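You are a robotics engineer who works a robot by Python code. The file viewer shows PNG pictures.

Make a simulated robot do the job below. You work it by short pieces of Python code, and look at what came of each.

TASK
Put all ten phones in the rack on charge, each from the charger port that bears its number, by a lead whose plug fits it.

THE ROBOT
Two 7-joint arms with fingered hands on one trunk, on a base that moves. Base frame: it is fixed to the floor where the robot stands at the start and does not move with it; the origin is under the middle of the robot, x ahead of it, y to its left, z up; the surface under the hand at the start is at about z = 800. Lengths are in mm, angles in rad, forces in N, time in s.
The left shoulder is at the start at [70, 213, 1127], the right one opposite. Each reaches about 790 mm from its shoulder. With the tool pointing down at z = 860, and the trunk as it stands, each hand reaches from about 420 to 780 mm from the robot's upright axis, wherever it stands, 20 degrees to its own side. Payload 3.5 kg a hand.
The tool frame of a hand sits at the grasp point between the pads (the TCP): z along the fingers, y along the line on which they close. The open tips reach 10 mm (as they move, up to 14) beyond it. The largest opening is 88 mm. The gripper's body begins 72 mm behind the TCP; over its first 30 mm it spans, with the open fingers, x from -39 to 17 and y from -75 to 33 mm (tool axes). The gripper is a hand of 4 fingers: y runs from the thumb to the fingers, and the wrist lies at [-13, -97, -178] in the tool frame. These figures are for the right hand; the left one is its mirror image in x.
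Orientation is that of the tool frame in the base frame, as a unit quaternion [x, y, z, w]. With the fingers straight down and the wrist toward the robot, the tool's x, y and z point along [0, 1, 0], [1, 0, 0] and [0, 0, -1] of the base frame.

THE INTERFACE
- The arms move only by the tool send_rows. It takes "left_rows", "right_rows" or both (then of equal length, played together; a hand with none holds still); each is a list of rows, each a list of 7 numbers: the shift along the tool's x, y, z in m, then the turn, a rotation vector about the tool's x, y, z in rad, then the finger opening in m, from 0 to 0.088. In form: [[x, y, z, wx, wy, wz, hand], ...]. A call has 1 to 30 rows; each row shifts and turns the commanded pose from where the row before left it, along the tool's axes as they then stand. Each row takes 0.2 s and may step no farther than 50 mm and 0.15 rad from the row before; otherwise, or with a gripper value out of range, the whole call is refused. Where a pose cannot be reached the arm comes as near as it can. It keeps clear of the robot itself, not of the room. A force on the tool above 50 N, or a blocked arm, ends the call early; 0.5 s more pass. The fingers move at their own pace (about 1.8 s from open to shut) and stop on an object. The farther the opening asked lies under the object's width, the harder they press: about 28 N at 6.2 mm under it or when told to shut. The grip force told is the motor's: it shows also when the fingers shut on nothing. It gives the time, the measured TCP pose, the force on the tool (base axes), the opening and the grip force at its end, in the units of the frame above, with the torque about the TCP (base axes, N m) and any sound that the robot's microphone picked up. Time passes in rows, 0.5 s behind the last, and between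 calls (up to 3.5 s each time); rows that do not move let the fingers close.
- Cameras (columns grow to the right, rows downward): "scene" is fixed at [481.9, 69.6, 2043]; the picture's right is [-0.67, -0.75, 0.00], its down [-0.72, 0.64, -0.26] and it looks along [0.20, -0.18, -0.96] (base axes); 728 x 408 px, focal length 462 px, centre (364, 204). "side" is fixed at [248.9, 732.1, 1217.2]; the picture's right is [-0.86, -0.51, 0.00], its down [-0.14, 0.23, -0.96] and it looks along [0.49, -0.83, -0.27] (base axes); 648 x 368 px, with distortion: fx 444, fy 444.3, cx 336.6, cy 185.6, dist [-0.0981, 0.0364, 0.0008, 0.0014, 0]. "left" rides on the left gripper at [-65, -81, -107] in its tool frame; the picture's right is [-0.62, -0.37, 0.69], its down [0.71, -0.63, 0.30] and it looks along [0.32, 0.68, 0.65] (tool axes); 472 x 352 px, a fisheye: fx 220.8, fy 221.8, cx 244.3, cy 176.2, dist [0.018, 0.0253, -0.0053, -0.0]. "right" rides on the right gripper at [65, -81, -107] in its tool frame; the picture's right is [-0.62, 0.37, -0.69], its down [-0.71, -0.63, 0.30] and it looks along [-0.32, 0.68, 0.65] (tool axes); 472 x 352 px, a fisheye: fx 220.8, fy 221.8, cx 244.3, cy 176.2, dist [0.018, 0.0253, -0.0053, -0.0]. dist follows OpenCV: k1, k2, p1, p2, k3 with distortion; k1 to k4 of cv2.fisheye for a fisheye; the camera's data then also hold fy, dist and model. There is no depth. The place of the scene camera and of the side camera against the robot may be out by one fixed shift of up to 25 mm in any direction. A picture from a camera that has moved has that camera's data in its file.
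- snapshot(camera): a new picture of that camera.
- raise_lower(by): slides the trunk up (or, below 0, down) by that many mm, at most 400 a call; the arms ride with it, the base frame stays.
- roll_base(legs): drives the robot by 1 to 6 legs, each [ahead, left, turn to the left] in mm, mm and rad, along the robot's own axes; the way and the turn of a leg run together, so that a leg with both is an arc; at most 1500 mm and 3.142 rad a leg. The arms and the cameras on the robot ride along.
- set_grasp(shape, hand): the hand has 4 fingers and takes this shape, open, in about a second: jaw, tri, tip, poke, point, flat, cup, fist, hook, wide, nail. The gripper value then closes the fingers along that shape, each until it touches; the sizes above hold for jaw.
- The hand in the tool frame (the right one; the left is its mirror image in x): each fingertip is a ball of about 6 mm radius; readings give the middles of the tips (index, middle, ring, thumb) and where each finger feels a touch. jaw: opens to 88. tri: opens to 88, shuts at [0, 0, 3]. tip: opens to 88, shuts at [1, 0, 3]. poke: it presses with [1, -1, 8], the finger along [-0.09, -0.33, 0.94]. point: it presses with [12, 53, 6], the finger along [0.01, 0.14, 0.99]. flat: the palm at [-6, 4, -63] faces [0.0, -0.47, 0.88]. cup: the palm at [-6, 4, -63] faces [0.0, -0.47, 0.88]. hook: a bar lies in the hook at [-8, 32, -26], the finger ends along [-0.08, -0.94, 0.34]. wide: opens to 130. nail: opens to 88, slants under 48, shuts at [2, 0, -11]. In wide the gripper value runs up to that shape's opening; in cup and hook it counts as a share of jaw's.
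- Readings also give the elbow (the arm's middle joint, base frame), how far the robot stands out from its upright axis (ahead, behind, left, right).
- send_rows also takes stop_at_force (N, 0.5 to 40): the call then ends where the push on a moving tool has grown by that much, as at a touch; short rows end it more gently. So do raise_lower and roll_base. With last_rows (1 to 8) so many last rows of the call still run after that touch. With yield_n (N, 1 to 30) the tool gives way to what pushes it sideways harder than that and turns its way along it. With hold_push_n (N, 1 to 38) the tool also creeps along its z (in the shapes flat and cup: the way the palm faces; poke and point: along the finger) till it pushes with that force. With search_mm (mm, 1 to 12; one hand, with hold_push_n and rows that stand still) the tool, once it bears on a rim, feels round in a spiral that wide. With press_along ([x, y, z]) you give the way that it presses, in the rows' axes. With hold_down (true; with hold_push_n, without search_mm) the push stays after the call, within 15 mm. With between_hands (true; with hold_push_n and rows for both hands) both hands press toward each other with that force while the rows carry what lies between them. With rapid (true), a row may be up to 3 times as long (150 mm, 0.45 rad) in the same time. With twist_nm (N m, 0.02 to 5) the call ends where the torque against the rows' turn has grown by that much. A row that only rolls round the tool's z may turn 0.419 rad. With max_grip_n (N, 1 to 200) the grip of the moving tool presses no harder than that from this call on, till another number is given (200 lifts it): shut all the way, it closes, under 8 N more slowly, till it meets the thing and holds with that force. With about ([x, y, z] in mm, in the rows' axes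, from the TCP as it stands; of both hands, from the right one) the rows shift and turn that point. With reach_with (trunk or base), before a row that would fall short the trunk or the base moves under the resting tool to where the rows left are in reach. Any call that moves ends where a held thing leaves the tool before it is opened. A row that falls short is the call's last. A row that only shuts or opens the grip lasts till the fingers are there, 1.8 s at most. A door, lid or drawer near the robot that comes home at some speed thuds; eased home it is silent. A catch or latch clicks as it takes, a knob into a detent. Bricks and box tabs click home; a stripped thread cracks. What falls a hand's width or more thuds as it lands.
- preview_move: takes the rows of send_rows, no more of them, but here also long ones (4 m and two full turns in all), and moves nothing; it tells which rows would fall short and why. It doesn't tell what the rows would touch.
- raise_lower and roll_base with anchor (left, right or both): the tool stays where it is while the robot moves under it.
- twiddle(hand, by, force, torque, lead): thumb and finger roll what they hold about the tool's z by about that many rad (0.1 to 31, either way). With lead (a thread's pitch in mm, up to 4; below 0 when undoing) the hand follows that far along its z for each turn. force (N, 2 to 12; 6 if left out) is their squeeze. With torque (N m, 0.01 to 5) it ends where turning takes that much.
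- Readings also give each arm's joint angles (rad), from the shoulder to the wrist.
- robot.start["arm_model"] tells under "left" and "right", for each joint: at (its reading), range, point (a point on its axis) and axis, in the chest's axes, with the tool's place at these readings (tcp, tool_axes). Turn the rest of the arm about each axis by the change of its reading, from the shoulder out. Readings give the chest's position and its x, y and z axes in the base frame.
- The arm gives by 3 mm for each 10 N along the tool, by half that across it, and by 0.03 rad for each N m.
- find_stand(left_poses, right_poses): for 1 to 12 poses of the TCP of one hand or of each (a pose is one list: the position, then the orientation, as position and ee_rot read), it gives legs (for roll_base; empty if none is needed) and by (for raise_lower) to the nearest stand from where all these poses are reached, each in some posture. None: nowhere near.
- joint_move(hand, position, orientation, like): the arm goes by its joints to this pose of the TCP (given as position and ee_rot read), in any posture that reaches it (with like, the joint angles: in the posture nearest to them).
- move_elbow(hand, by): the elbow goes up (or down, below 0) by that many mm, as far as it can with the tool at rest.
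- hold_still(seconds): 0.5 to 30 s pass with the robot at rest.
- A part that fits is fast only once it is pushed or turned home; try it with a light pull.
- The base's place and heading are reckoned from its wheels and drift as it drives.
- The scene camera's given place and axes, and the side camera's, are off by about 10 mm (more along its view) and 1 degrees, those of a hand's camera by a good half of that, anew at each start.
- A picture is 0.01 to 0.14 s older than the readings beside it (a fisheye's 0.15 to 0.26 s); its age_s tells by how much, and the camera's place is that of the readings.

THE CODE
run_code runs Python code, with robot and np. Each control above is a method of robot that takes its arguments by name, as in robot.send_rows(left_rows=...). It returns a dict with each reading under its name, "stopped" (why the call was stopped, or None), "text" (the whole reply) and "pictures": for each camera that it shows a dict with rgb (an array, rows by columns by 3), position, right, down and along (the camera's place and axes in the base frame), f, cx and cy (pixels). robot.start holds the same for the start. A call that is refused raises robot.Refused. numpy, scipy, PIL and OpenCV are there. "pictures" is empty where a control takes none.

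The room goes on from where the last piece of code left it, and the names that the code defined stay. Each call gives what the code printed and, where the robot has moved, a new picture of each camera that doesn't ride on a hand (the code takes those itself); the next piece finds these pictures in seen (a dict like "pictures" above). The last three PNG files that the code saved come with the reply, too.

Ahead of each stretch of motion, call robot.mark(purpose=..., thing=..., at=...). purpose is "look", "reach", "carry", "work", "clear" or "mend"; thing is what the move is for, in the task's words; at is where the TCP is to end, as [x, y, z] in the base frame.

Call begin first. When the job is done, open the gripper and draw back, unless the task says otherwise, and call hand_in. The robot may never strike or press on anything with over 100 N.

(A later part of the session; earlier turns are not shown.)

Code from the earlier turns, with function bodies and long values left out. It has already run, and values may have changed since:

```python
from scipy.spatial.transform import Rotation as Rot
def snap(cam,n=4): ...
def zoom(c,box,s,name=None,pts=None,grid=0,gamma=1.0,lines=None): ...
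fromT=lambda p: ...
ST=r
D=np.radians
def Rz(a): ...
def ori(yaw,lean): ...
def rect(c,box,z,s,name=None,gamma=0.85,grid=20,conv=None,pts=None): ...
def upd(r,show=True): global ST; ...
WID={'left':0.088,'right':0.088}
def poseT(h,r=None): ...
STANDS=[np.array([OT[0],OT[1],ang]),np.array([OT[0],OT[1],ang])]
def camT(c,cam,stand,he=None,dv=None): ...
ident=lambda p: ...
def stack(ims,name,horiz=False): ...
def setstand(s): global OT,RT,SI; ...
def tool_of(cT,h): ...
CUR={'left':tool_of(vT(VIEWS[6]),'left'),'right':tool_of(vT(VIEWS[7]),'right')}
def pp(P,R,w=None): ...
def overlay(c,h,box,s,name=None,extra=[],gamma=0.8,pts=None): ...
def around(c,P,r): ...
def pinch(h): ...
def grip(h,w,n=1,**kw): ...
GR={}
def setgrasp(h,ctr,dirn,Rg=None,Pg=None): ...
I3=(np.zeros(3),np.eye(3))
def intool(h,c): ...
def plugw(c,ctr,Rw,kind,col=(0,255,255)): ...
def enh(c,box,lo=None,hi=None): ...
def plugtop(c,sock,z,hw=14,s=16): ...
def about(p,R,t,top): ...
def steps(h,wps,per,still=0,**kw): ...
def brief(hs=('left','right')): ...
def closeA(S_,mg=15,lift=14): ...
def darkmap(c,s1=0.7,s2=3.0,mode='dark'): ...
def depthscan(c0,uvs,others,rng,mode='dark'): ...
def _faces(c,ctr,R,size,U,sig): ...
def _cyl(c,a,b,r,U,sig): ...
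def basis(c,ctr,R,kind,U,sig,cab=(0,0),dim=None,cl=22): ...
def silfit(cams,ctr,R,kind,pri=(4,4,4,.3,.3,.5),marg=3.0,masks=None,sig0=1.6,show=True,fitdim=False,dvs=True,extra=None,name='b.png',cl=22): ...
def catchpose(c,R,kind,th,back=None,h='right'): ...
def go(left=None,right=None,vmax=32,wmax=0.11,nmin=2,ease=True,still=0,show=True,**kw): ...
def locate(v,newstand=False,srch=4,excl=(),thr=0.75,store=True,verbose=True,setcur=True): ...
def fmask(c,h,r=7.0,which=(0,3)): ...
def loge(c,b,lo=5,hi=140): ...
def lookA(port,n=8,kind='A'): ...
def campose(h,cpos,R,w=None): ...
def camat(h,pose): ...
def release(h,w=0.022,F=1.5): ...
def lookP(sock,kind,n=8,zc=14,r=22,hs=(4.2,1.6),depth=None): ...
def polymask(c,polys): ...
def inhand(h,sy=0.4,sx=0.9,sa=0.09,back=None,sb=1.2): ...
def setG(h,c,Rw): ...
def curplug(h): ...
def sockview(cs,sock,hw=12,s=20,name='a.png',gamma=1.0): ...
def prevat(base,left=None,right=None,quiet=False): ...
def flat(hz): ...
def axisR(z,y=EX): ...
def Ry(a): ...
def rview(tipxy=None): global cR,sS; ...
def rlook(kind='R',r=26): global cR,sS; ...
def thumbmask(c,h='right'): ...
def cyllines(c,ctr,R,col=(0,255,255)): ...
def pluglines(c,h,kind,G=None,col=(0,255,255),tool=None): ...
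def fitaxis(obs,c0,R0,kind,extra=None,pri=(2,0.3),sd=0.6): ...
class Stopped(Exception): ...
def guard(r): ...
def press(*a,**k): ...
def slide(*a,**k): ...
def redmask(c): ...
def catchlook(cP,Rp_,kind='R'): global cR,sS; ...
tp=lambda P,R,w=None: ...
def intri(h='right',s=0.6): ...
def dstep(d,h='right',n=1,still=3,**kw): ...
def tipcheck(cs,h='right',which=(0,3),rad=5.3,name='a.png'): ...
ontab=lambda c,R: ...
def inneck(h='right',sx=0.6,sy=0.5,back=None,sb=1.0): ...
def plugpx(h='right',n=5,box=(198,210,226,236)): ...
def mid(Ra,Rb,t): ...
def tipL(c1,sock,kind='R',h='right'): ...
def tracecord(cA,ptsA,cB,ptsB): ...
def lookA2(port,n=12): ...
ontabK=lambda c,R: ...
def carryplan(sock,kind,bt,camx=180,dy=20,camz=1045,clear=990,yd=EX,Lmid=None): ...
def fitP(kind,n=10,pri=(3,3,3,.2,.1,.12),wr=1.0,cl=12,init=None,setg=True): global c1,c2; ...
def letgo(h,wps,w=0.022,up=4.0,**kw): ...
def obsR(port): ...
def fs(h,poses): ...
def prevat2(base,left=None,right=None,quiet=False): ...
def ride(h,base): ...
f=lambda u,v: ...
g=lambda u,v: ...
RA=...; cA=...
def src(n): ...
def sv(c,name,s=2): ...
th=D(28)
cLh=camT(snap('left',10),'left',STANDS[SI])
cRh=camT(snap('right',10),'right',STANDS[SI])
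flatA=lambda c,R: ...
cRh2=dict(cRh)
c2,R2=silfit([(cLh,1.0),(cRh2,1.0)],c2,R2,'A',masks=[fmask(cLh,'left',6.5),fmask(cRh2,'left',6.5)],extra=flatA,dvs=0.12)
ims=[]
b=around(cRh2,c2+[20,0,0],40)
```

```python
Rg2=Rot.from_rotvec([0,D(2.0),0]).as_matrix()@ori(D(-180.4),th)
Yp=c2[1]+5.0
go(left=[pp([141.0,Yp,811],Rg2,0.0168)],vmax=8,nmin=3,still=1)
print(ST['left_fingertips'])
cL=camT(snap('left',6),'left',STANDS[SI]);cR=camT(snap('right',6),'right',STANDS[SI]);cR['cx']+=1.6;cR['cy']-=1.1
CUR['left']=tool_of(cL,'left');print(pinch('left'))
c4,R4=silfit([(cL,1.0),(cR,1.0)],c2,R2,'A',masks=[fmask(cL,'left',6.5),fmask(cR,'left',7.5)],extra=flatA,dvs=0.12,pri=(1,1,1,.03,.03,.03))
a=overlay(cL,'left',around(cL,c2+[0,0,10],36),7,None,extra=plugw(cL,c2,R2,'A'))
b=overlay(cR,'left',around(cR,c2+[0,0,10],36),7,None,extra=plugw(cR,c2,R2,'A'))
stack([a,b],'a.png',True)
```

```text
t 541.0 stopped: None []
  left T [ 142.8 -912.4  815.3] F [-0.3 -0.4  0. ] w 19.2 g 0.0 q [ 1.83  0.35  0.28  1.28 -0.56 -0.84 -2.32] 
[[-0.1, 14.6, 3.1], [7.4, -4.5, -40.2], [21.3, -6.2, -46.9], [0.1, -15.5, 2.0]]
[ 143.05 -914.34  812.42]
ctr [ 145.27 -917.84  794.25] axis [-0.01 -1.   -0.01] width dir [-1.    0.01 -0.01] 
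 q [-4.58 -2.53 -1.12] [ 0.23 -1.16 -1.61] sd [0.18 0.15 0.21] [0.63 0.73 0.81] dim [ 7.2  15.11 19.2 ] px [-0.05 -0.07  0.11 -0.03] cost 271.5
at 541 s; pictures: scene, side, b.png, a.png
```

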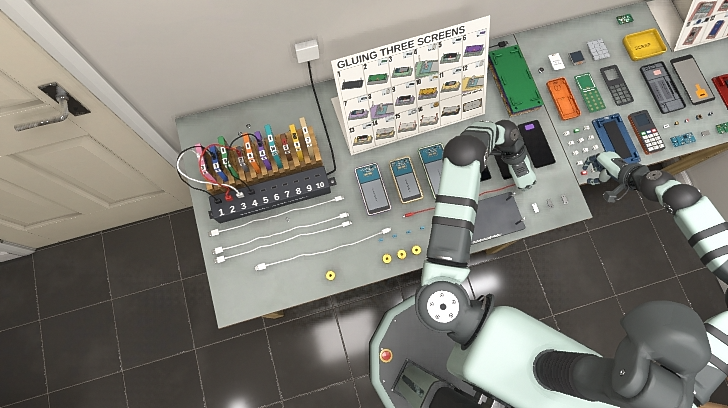

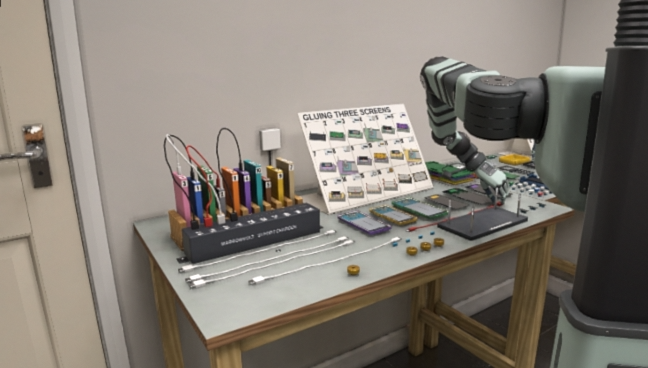

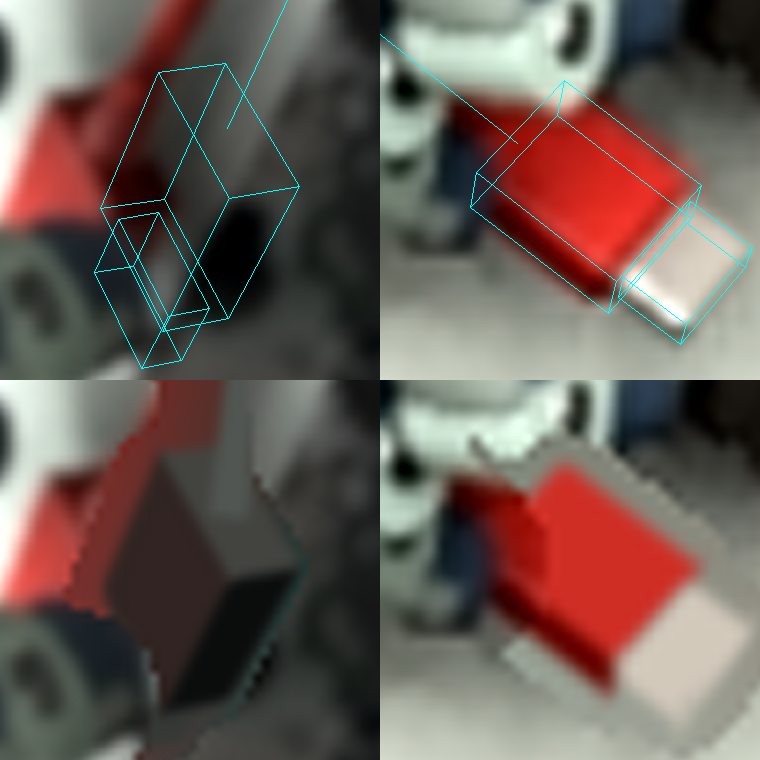

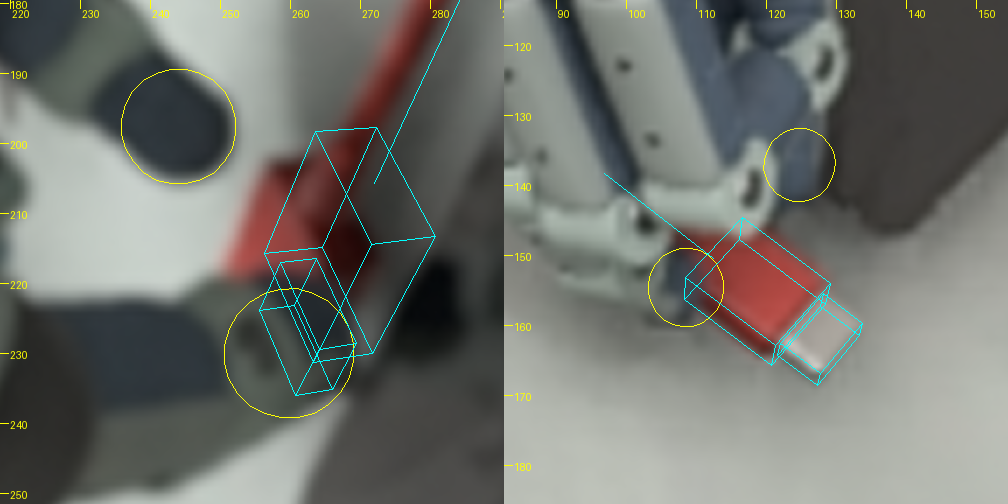

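```python
cL=camT(snap('left',10),'left',STANDS[SI]);cR0=camT(snap('right',10),'right',STANDS[SI]);print(ST['left_fingertips'])
r=robot.hold_still(seconds=0.5) if False else None
cR=dict(cR0);cR['cx']+=0.6;cR['cy']+=0.6
c4,R4=silfit([(cL,1.0),(cR,1.0)],c2+[-1,0,5.5],R2,'A',masks=[fmask(cL,'left',6.5),fmask(cR,'left',7.5)],extra=flatA,dvs=0.12,pri=(3,3,3,.03,.03,.03))
print(c4-pinch('left'))
tipcheck([(cR,14),(cL,12)],'left',name='a.png')
```

```text
[[-0.1, 14.6, 3.1], [7.4, -4.5, -40.2], [21.3, -6.2, -46.9], [0.1, -15.5, 2.0]]
ctr [ 143.11 -920.44  803.54] axis [-0.01 -1.    0.01] width dir [-1.    0.01 -0.04] 
 q [-0.78 -1.55  1.54] [-0.08 -0.46  0.24] sd [0.14 0.15 0.18] [0.64 0.51 0.72] dim [ 7.2 15.1 19.2] px [ 0.01 -0.15  0.23 -0.02] cost 298.7
[ 0.05 -6.11 -8.88]
at 541 s; pictures: b.png, a.png
```

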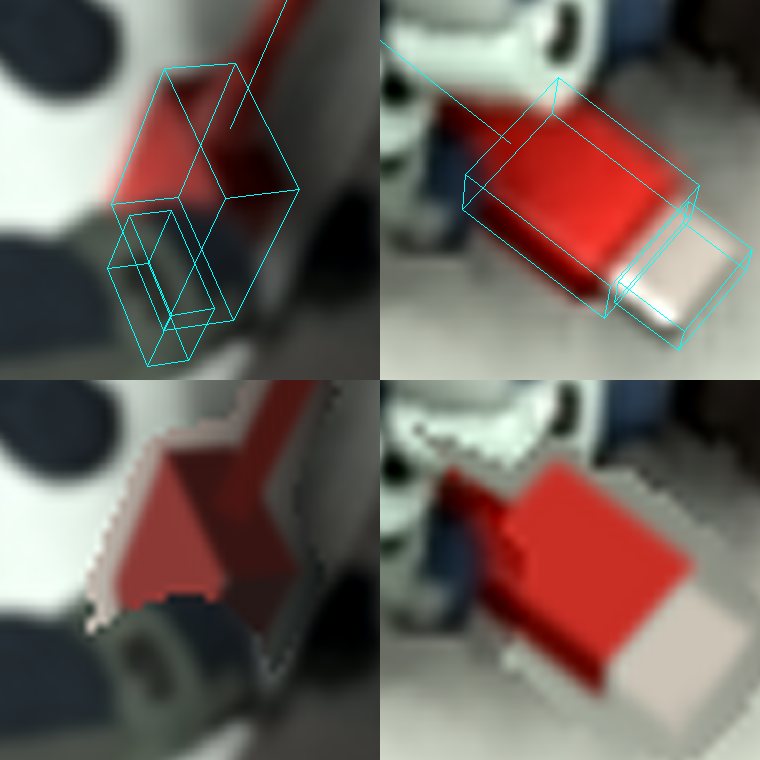

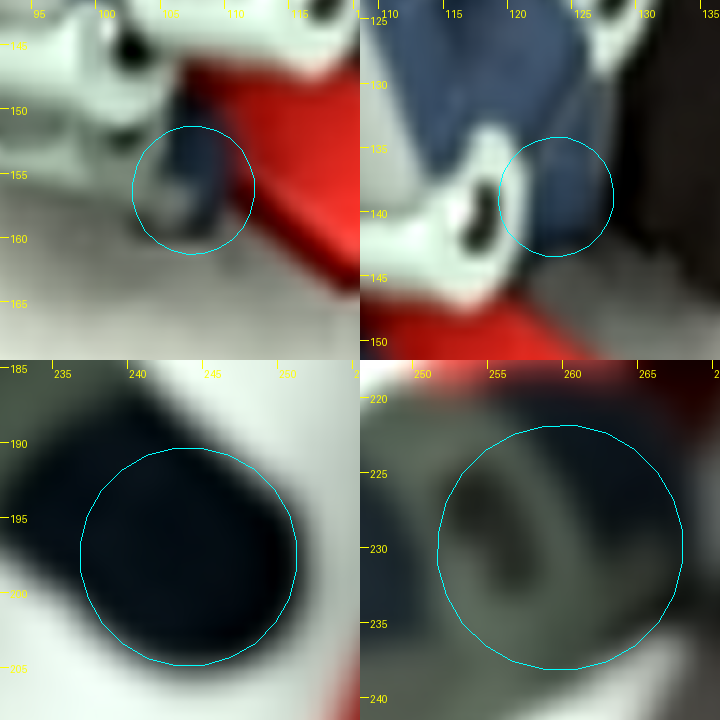

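```python
p,R=CUR['left']
steps('left',[(p+[-1.0,-0.8,-4],R),(p+[-2.0,-1.0,-9.5],R)],[2,4],stop_at_force=2.5,still=1)
print(ST['left_fingertips'],ST.get('left_touch'),CUR['left'][0]-p)
cL=camT(snap('left',8),'left',STANDS[SI]);cR=camT(snap('right',8),'right',STANDS[SI])
b=(225,175,290,245);a=zoom(enh(cL,b),b,8,None,grid=10)
b=(90,115,150,180);b_=zoom(enh(cR,b),b,8.6,None,grid=10,gamma=0.7)
stack([a,b_],'a.png',True)
```

```text
t 542.5 stopped stopped in row 5 (left hand): the force  [] cmd [-2.  -1.  -9.5] read [-0.84 -2.55 -3.9 ] F [-0.72  0.76  0.3 ] g 0.1 left_touch: [-, -, -, [-0.8, -21.6, 3.2]]
[[-0.1, 14.6, 3.1], [7.4, -4.5, -40.2], [21.3, -6.2, -46.9], [0.3, -14.4, 1.9]] [None, None, None, [-0.8, -21.6, 3.2]] [-0.87 -0.43 -4.12]
at 543 s; pictures: scene, side, a.png
```

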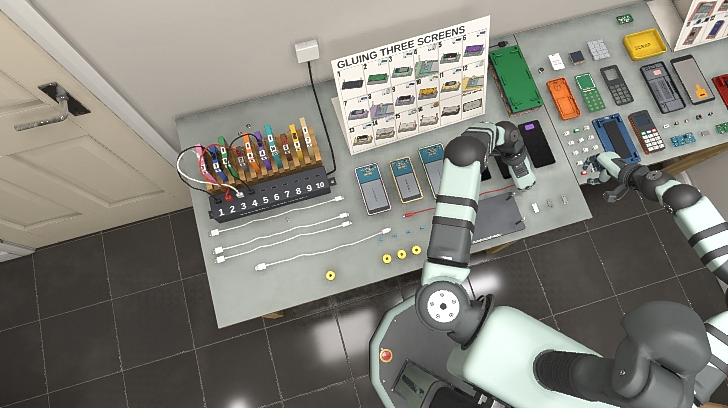

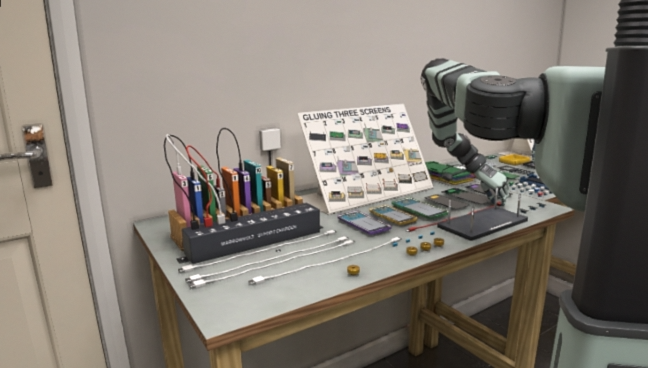

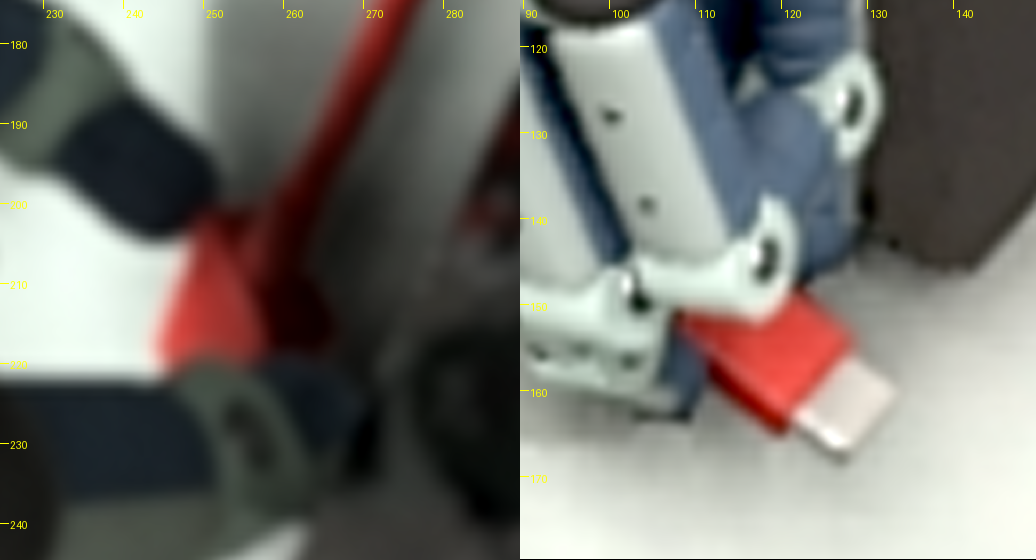

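```python
p,R=CUR['left']
steps('left',[(p+[-1.6,0,-1.5],R),(p+[-1.8,0,-5.0],R)],[2,3],stop_at_force=2.5,still=1)
print(ST['left_fingertips'],ST.get('left_touch'),CUR['left'][0]-p)
cL=camT(snap('left',8),'left',STANDS[SI]);cR=camT(snap('right',8),'right',STANDS[SI])
b=(225,175,290,245);a=zoom(enh(cL,b),b,8,None,grid=10)
b=(90,115,150,180);b_=zoom(enh(cR,b),b,8.6,None,grid=10,gamma=0.7)
stack([a,b_],'a.png',True)
```

```text
t 544.0 stopped stopped in row 3 (left hand): the force  [] cmd [-1.8  0.  -5. ] read [-1.08  1.02 -0.8 ] F [ 0.09 -1.07 -0.2 ] g 0.0 left_touch: [-, -, -, [-2.7, -20.7, 8.0]]
[[-0.1, 14.6, 3.1], [7.4, -4.5, -40.2], [21.3, -6.2, -46.9], [-0.1, -17.4, 2.2]] [None, None, None, [-2.7, -20.7, 8.0]] [-0.38  0.   -1.05]
at 544 s; pictures: scene, side, a.png
```

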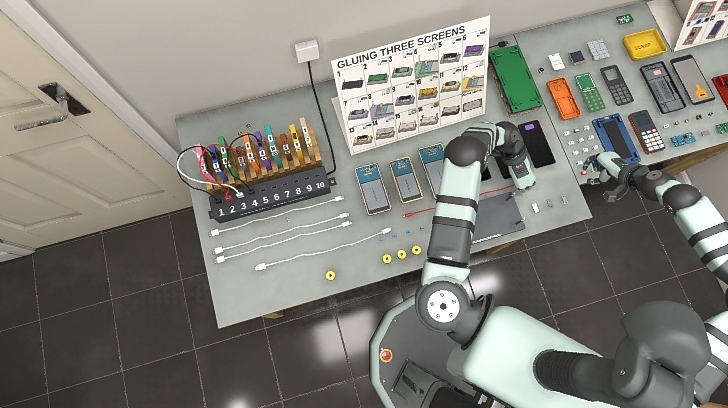

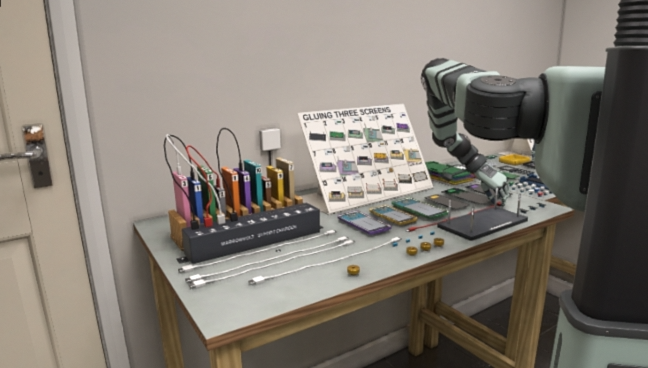

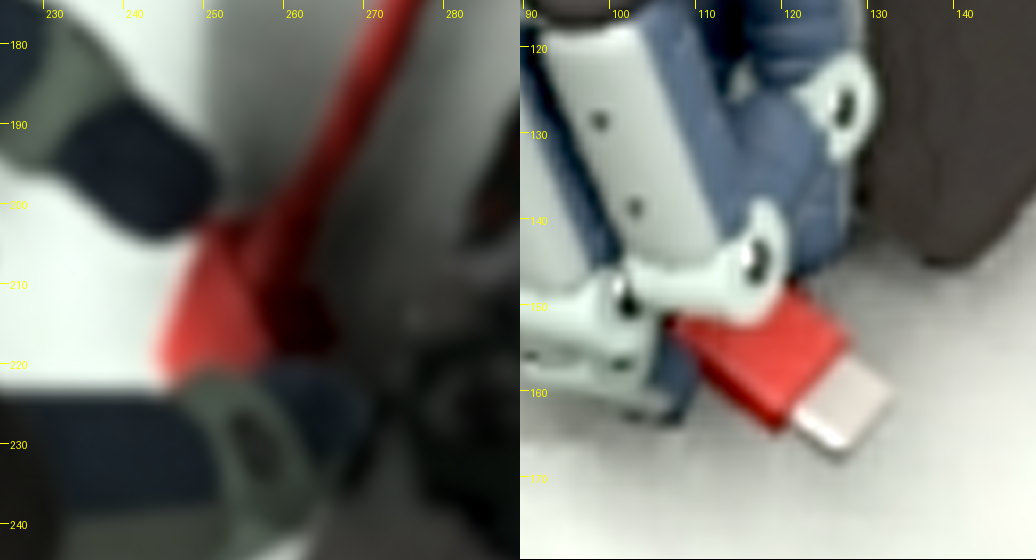

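```python
grip('left',0.0,n=2,max_grip_n=15)
print(ST['left_fingertips'],ST.get('left_touch'))
p,R=CUR['left'];setgrasp('left',pinch('left')+[0,-6,-2.5],[0,-1,0]);print(GR['left'])
robot.mark(purpose='carry',thing='red lead',at=fromT([140,-800,1096]).tolist())
steps('left',[(p+[-1,0,16],R)],[2])
ct=intool('left',snap('left',8));b_=(225,175,290,245)
cL=camT(snap('left',8),'left',STANDS[SI]);cR=camT(snap('right',8),'right',STANDS[SI]);CUR['left']=tool_of(cL,'left')
a=zoom(enh(ct,b_),b_,8,None,grid=10,lines=pluglines(ct,'left','A',tool=I3))
b=(90,110,150,175);b2=zoom(enh(cR,b),b,8.6,None,grid=10,gamma=0.7,lines=pluglines(cR,'left','A'))
stack([a,b2],'a.png',True);print(ST['left_fingertips'],ST.get('left_touch'),ST['left_width'])
```

```text
t 545.5 stopped: None []
  left T [ 139.1 -914.3  815.6] F [-0.2  0.5  3.3] w 11.8 g 14.8 q [ 1.83  0.35  0.29  1.28 -0.56 -0.83 -2.32]  [[-0.8, 9.7, 9.3], -, -, [1.3, -4.2, 2.0]]
[[-0.9, 9.3, 2.5], [6.8, -2.5, -47.4], [20.8, -6.4, -51.8], [2.6, -7.3, 0.4]] [[-0.8, 9.7, 9.3], None, None, [1.3, -4.2, 2.0]]
(array([ 4.11, -0.7 ,  8.83]), array([[ 0.47,  0.  ,  0.88],
       [ 0.  ,  1.  ,  0.  ],
       [-0.88,  0.  ,  0.47]]))
t 546.7 stopped stopped in row 2 (left hand): the held t [] cmd [-1.  0. 16.] read [-0.13 -1.74 10.5 ] F [ 0.27  0.14 -0.4 ] g 3.1 None
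[[-0.9, 6.2, 3.9], [7.9, -4.2, -38.8], [20.9, -6.4, -46.8], [0.3, -5.2, 2.5]] None 0.1
at 547 s; pictures: scene, side, a.png
```

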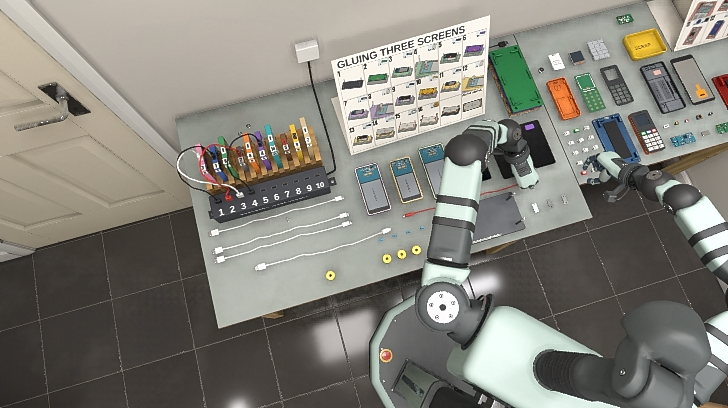

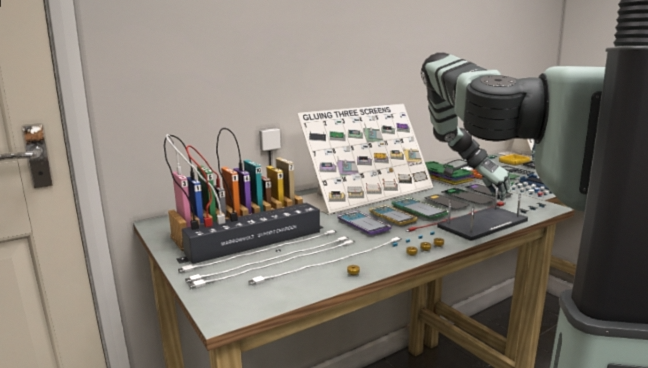

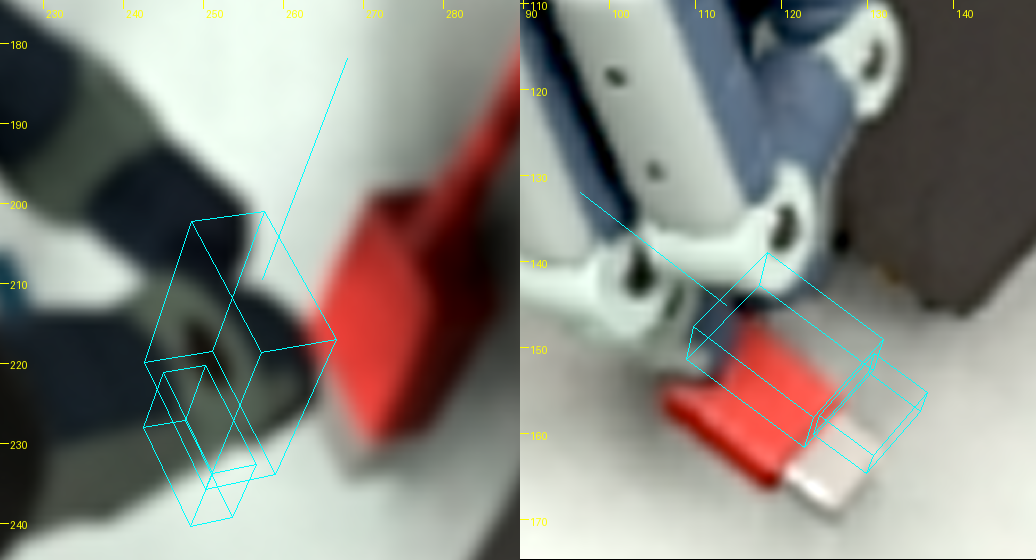

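```python
cL=camT(snap('left',10),'left',STANDS[SI]);cR0=camT(snap('right',10),'right',STANDS[SI]);CUR['left']=tool_of(cL,'left');print(pinch('left'))
ft=lambda c,R:[R[2,2]/0.02,R[2,1]/0.02]
c5,R5=silfit([(cL,1.0),(cR0,1.0)],pinch('left')+[1,-6,-18],R2,'A',masks=[fmask(cL,'left',6.5),fmask(cR0,'left',7.5)],extra=flatA,dvs=0.12,pri=(4,4,4,.1,.05,.03))
print(c5-pinch('left'))
tipcheck([(cR0,14),(cL,12)],'left',name='a.png')
stack([rect(enh(c,around(c,c5,45)),(120,185,-955,-885),c5[2]+3.6,6,None,conv=ident,grid=10,pts=[c5],gamma=0.7) for c in (cL,cR0)],'c.png',True)
```

```text
[ 139.12 -917.24  823.57]
ctr [ 139.31 -921.38  804.2 ] axis [-0.02 -1.    0.01] width dir [-1.    0.02 -0.02] 
 q [-1.32  0.88 -1.87] [-0.5  -0.25 -1.18] sd [0.14 0.13 0.18] [0.6  0.39 0.51] dim [ 7.2  15.09 19.2 ] px [ 0.01 -0.06  0.11  0.02] cost 274.8
[  0.2   -4.14 -19.38]
at 547 s; pictures: b.png, a.png, c.png
```

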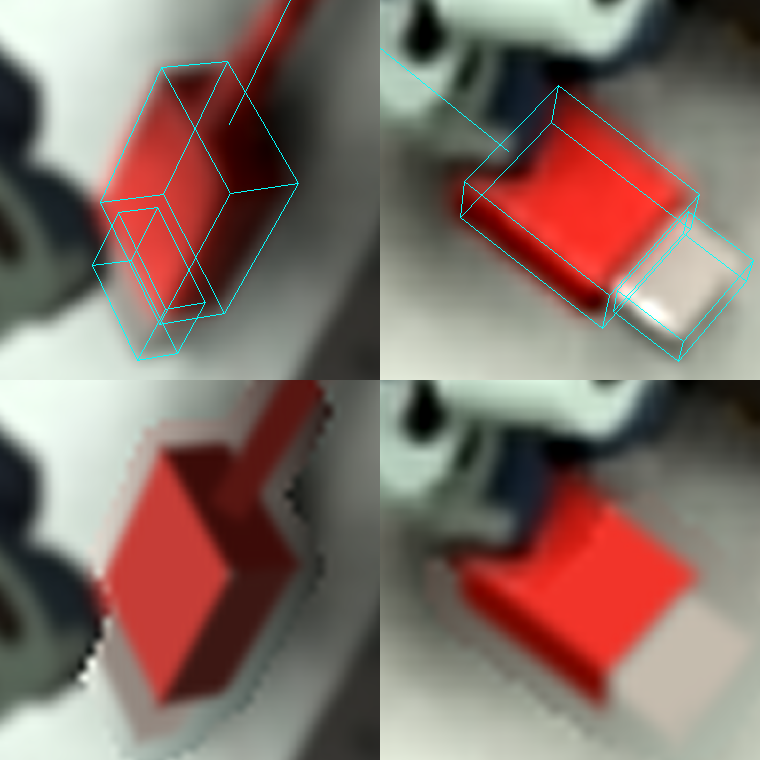

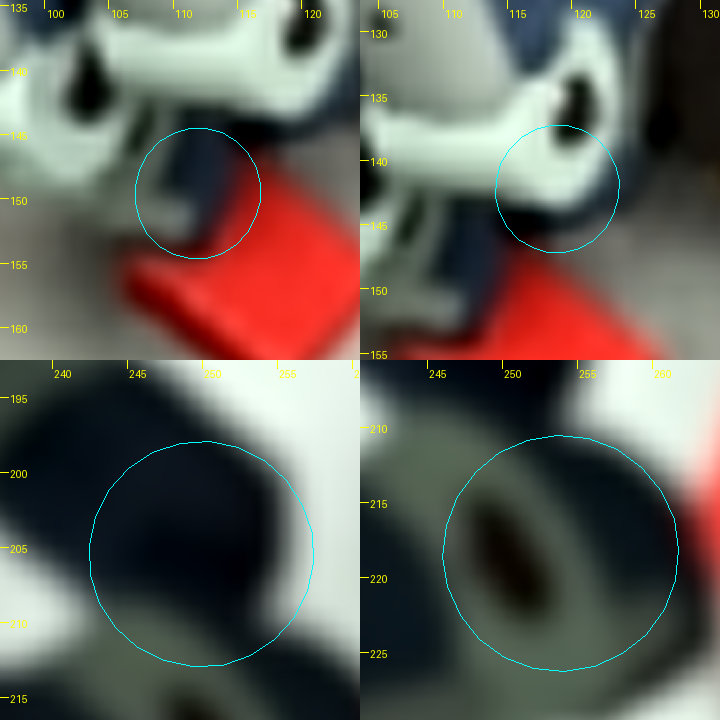

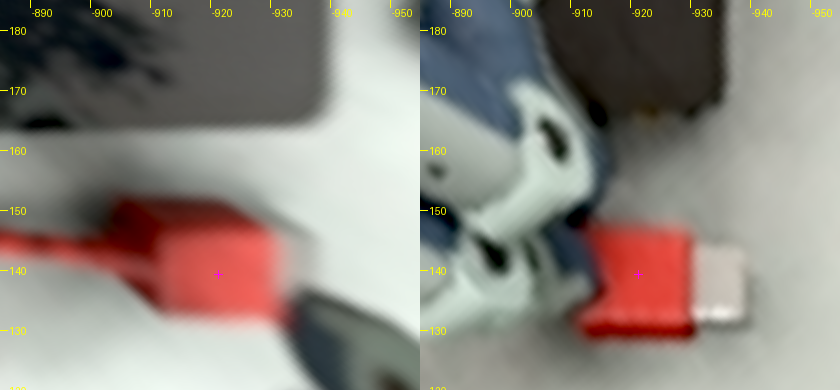

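```python
robot.mark(purpose='mend',thing='red lead, large plug',at=fromT(c5+[0,5,5]).tolist())
Rg3=Rot.from_rotvec([0,D(2.5),0]).as_matrix()@ori(D(-181),D(29))
pa=np.array([c5[0],c5[1]+5.0,c5[2]])
go(left=[pp(pa+[0,0,17],Rg3,0.016),pp(pa+[0,0,11],Rg3,0.0205)],vmax=8,nmin=4,still=2)
print(ST['left_fingertips'])
cL=camT(snap('left',10),'left',STANDS[SI]);cR0=camT(snap('right',10),'right',STANDS[SI]);CUR['left']=tool_of(cL,'left');print(pinch('left'))
c6,R6=silfit([(cL,1.0),(cR0,1.0)],pinch('left')+[0,-5,-11],R5,'A',masks=[fmask(cL,'left',6.5),fmask(cR0,'left',7.5)],extra=flatA,dvs=0.12,pri=(4,4,4,.1,.05,.03))
print(c6-pinch('left'))
tipcheck([(cR0,14),(cL,12)],'left',name='a.png')
```

```text
t 548.3 stopped: None []
  left T [ 138.6 -913.4  817.3] F [-0.1 -0.1  0.1] w 20.8 g 0.1 q [ 1.82  0.36  0.29  1.27 -0.59 -0.85 -2.32] 
[[-0.2, 15.7, 3.2], [7.5, -3.0, -39.0], [20.9, -6.4, -46.8], [-0.1, -17.4, 1.6]]
[ 139.58 -915.42  812.76]
ctr [ 139.55 -920.3   802.95] axis [ 0.01 -1.    0.01] width dir [-1.   -0.01 -0.06] 
 q [ 1.2   0.02 -0.1 ] [ 1.46 -0.08  2.12] sd [0.13 0.14 0.18] [0.68 0.43 0.54] dim [ 7.2 15.1 19.2] px [-0.01  0.01 -0.01  0.03] cost 277.1
[-0.04 -4.89 -9.8 ]
at 548 s; pictures: scene, side, b.png, a.png
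```

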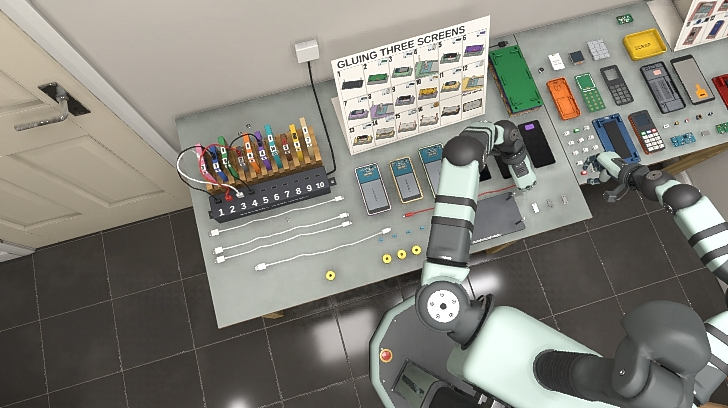

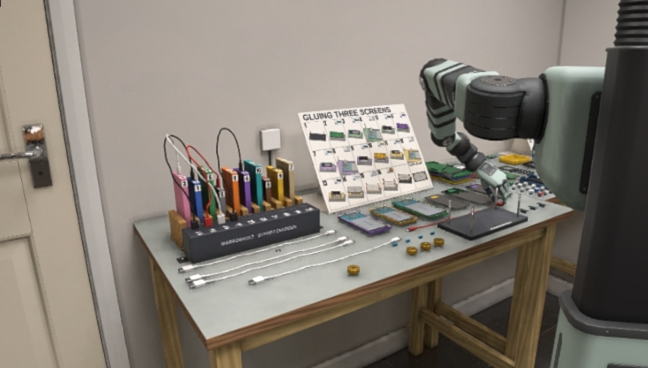

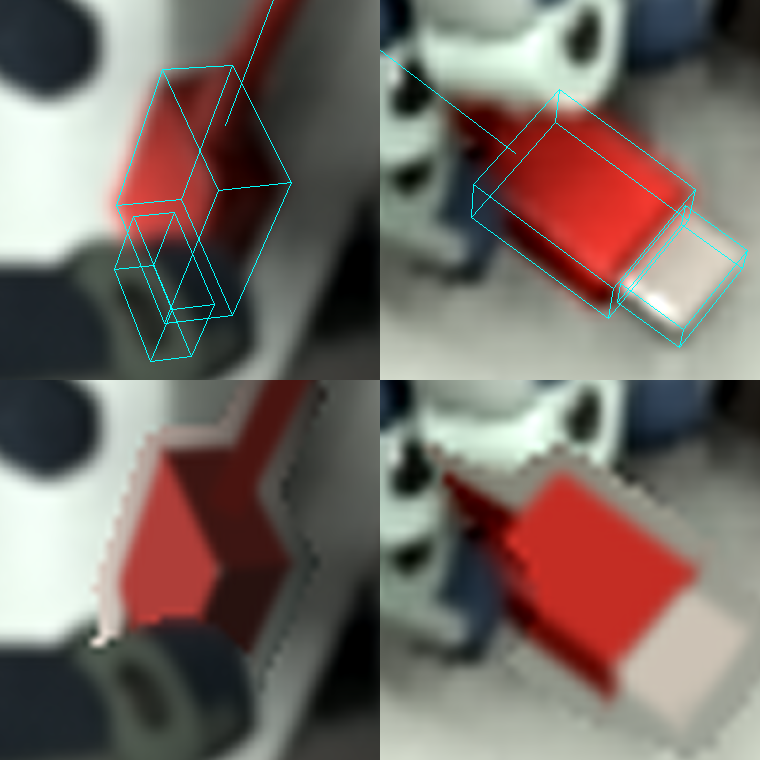

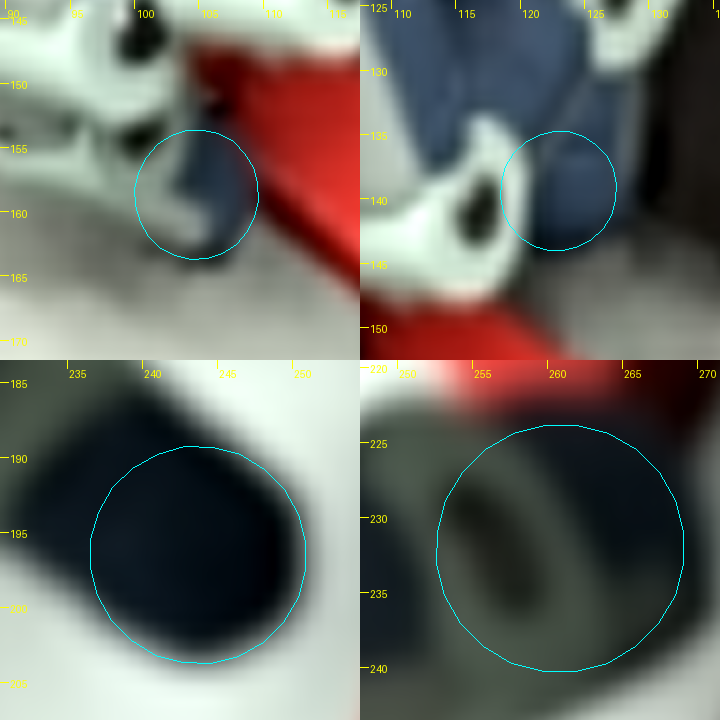

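```python
def closeA2(h='left',dz=-7.0,sh=(0,0,0),F=3.0,mg=15):
    p,R=CUR[h];d=R.T@np.array([0,0,-1.])
    steps(h,[(p+np.array(sh)+[0,0,dz],R)],[3],stop_at_force=3)
    p0=poseT(h)[0]
    rows=[[0,0,0,0,0,0,WID[h]]]*4+[[0,0,0,0,0,0,0.0]]+[[0,0,0,0,0,0,0.0]]
    r=robot.send_rows(**{h+'_rows':rows},hold_push_n=F,press_along=d.tolist(),max_grip_n=mg);WID[h]=0.;upd(r,False);brief([h])
    dp=poseT(h)[0]-p0;CUR[h]=(CUR[h][0]+dp,R);print('moved',dp,ST[h+'_fingertips'])
closeA2()
cL=camT(snap('left',8),'left',STANDS[SI]);cR=camT(snap('right',8),'right',STANDS[SI])
b=(225,175,290,245);a=zoom(enh(cL,b),b,8,None,grid=10)
b=(90,115,150,180);b_=zoom(enh(cR,b),b,8.6,None,grid=10,gamma=0.7)
stack([a,b_],'a.png',True)
```

```text
t 549.2 stopped None [] cmd [ 0.  0. -7.] read [ 0.81 -0.94 -7.  ] F [-0.63  0.13 -0.1 ] g 0.0 left_touch: [-, -, -, [-1.1, -25.6, 0.1]]
t 552.1 stopped: None []
  left T [ 139.2 -914.9  812.2] F [0.4 0.4 3. ] w 11.7 g 15.2 q [ 1.8   0.36  0.3   1.25 -0.59 -0.85 -2.33]  [[-5.7, 8.7, 4.7], -, -, [0.6, -6.7, 2.1]]
moved [-0.27 -0.58  1.9 ] [[-5.8, 10.1, 3.4], [6.6, -1.9, -48.6], [20.5, -5.1, -53.6], [3.4, -10.5, 2.2]]
at 552 s; pictures: scene, side, a.png
```

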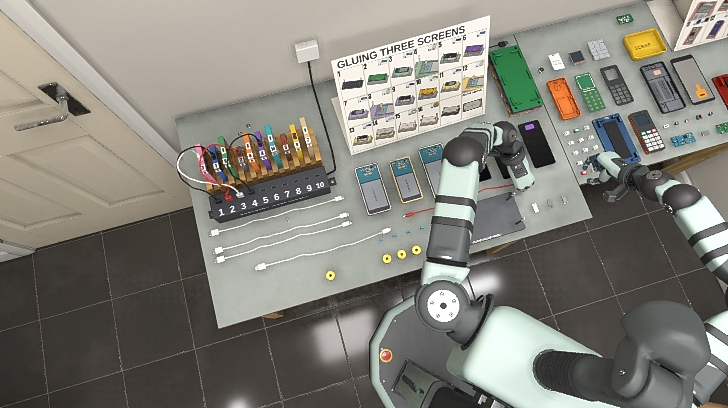

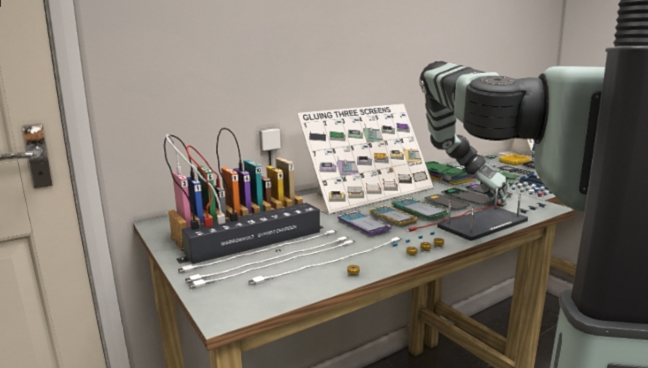

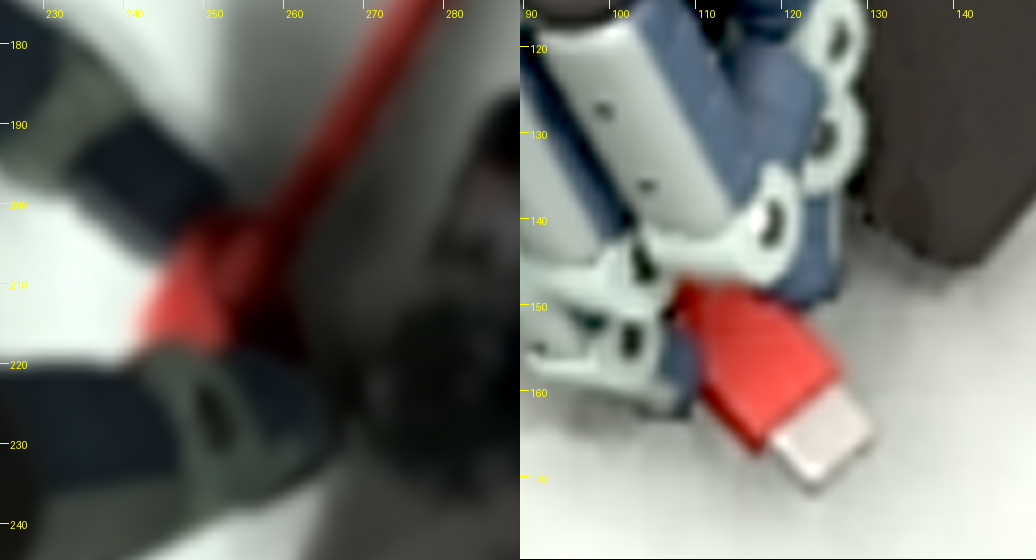

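```python
p,R=CUR['left'];setgrasp('left',pinch('left')+[0,-5,-2.0],[0,-1,0])
robot.mark(purpose='carry',thing='red lead',at=fromT([140,-800,1096]).tolist())
steps('left',[(p+[0,0,2],R),(p+[0,0,12],R)],[2,2],max_grip_n=8)
print(ST['left_fingertips'],ST.get('left_touch'),ST['left_width'])
cL=camT(snap('left',10),'left',STANDS[SI]);cR=camT(snap('right',10),'right',STANDS[SI]);CUR['left']=tool_of(cL,'left')
cg,Rg=curplug('left')
c7,R7=silfit([(cL,1.0),(cR,1.0)],cg,Rz(-0.15)@Rg,'A',masks=[fmask(cL,'left',6.5),fmask(cR,'left',7)],dvs=0.4,pri=(3,3,3,.3,.3,.2))
p,R=CUR['left'];print(R.T@(c7-p),R.T@R7)
b=(225,175,290,245);a=zoom(enh(cL,b),b,8,None,grid=10)
b=(90,108,150,173);b_=zoom(enh(cR,b),b,8.6,None,grid=10,gamma=0.7)
stack([a,b_],'a.png',True)
```

```text
t 553.6 stopped None [] cmd [ 0.  0. 12.] read [-0.19  1.48  8.8 ] F [-0.23  0.45 -0.7 ] g 3.5 left_touch: [[-1.4, 9.1, 3.6], -, -, [-1.2, -7.9, 2.4]]
[[0.0, 11.8, 2.4], [6.3, -1.7, -47.8], [20.7, -3.4, -53.4], [-1.0, -11.6, 3.4]] [[-1.4, 9.1, 3.6], None, None, [-1.2, -7.9, 2.4]] 10.8
ctr [ 136.7  -920.62  812.61] axis [ 0.08 -0.99  0.12] width dir [-0.99 -0.08 -0.06] 
 q [-1.69  3.05  2.41] [14.03  7.24  6.4 ] sd [0.32 0.33 0.42] [0.79 0.79 1.5 ] dim [ 7.2 15.1 19.2] px [ 0.05  0.42 -0.59 -0.01] cost 238.6
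[ 4.23  2.68 10.41] [[ 0.38  0.04  0.93]
 [ 0.11  0.99 -0.09]
 [-0.92  0.13  0.37]]
at 554 s; pictures: scene, side, b.png, a.png
```

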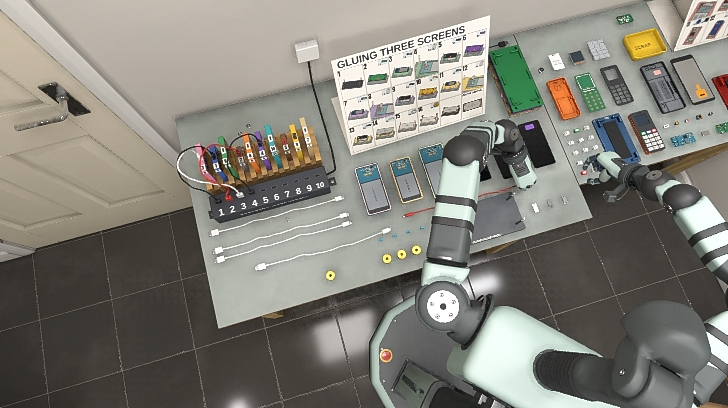

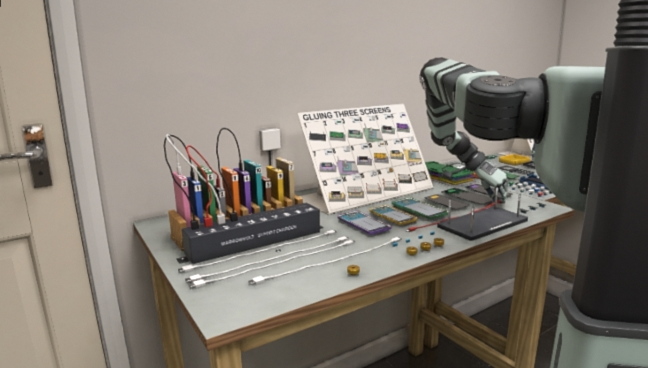

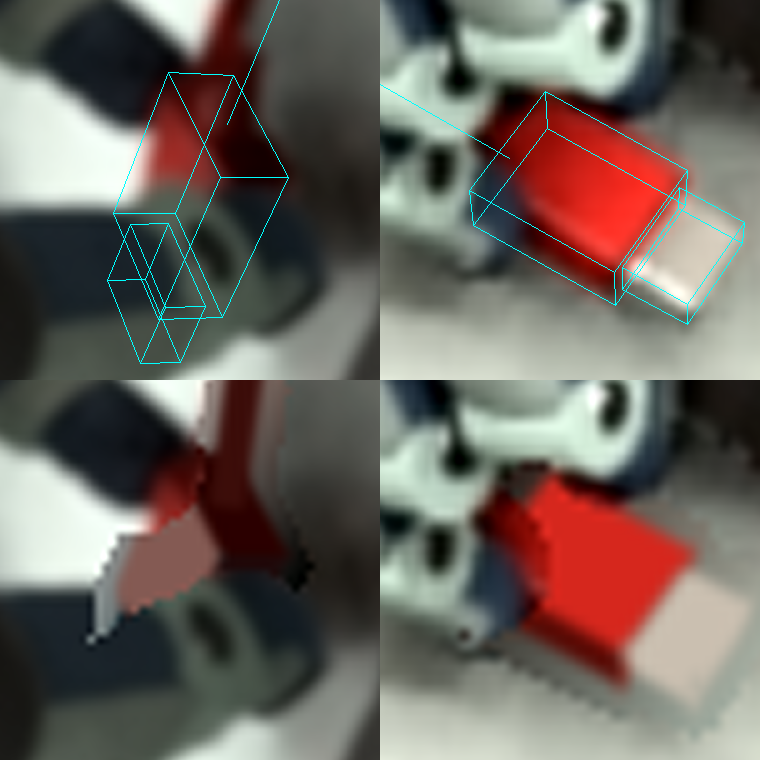

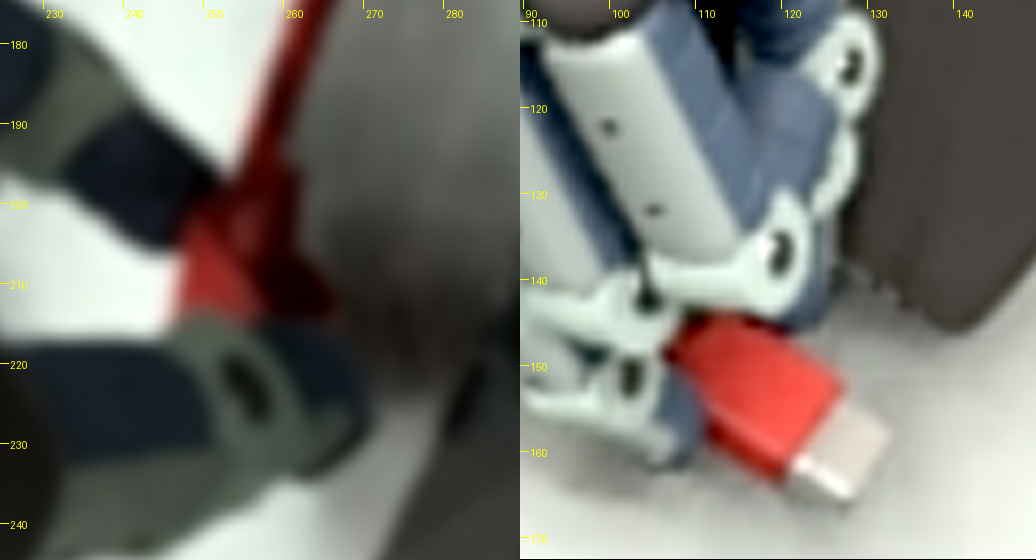

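```python
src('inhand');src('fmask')
def fitA(cs,wts,init=None,pri=(3,3,3,.2,.25,.15),dvs=0.5,cl=14,mr=6.5):
    cg,Rg=init or curplug('left')
    p,R=CUR['left'];tp_=np.array(ST['left_fingertips']);ym=(tp_[0,1]+tp_[3,1])/2
    ex=lambda c,Rw:[((R.T@(c-p))[1]-ym)/0.4]
    c_,R_=silfit(list(zip(cs,wts)),cg,Rg,'A',masks=[fmask(c,'left',mr) for c in cs],dvs=dvs,pri=pri,extra=ex,cl=cl)
    print('tool',R.T@(c_-p),'\n',R.T@R_,'theta',np.degrees(np.arcsin((R.T@R_)[2,2])));return c_,R_
p,R=CUR['left']
c7,R7=fitA([cL,cR],[1,1],init=(p+R@[3,0,8],curplug('left')[1]))
```

```text
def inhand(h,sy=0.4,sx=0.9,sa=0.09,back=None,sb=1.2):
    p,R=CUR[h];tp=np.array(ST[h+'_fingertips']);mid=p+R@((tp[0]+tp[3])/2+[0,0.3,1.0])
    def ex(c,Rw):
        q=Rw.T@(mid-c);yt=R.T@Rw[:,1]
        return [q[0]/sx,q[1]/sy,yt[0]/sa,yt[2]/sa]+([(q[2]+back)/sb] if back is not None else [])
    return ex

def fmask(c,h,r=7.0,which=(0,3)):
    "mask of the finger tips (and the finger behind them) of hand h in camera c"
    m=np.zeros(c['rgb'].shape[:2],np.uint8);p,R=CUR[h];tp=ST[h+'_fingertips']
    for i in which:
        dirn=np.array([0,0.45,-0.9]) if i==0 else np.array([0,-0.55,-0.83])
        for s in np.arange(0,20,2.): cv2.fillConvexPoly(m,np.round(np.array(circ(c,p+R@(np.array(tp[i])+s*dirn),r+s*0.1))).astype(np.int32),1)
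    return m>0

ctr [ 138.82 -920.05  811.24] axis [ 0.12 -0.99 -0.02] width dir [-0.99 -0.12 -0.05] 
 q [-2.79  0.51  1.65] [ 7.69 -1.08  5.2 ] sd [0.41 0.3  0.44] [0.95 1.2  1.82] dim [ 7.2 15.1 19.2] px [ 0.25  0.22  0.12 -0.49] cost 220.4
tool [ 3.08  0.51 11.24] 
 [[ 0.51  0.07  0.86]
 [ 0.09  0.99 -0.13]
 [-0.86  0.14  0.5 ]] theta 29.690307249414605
at 554 s; pictures: b.png
```

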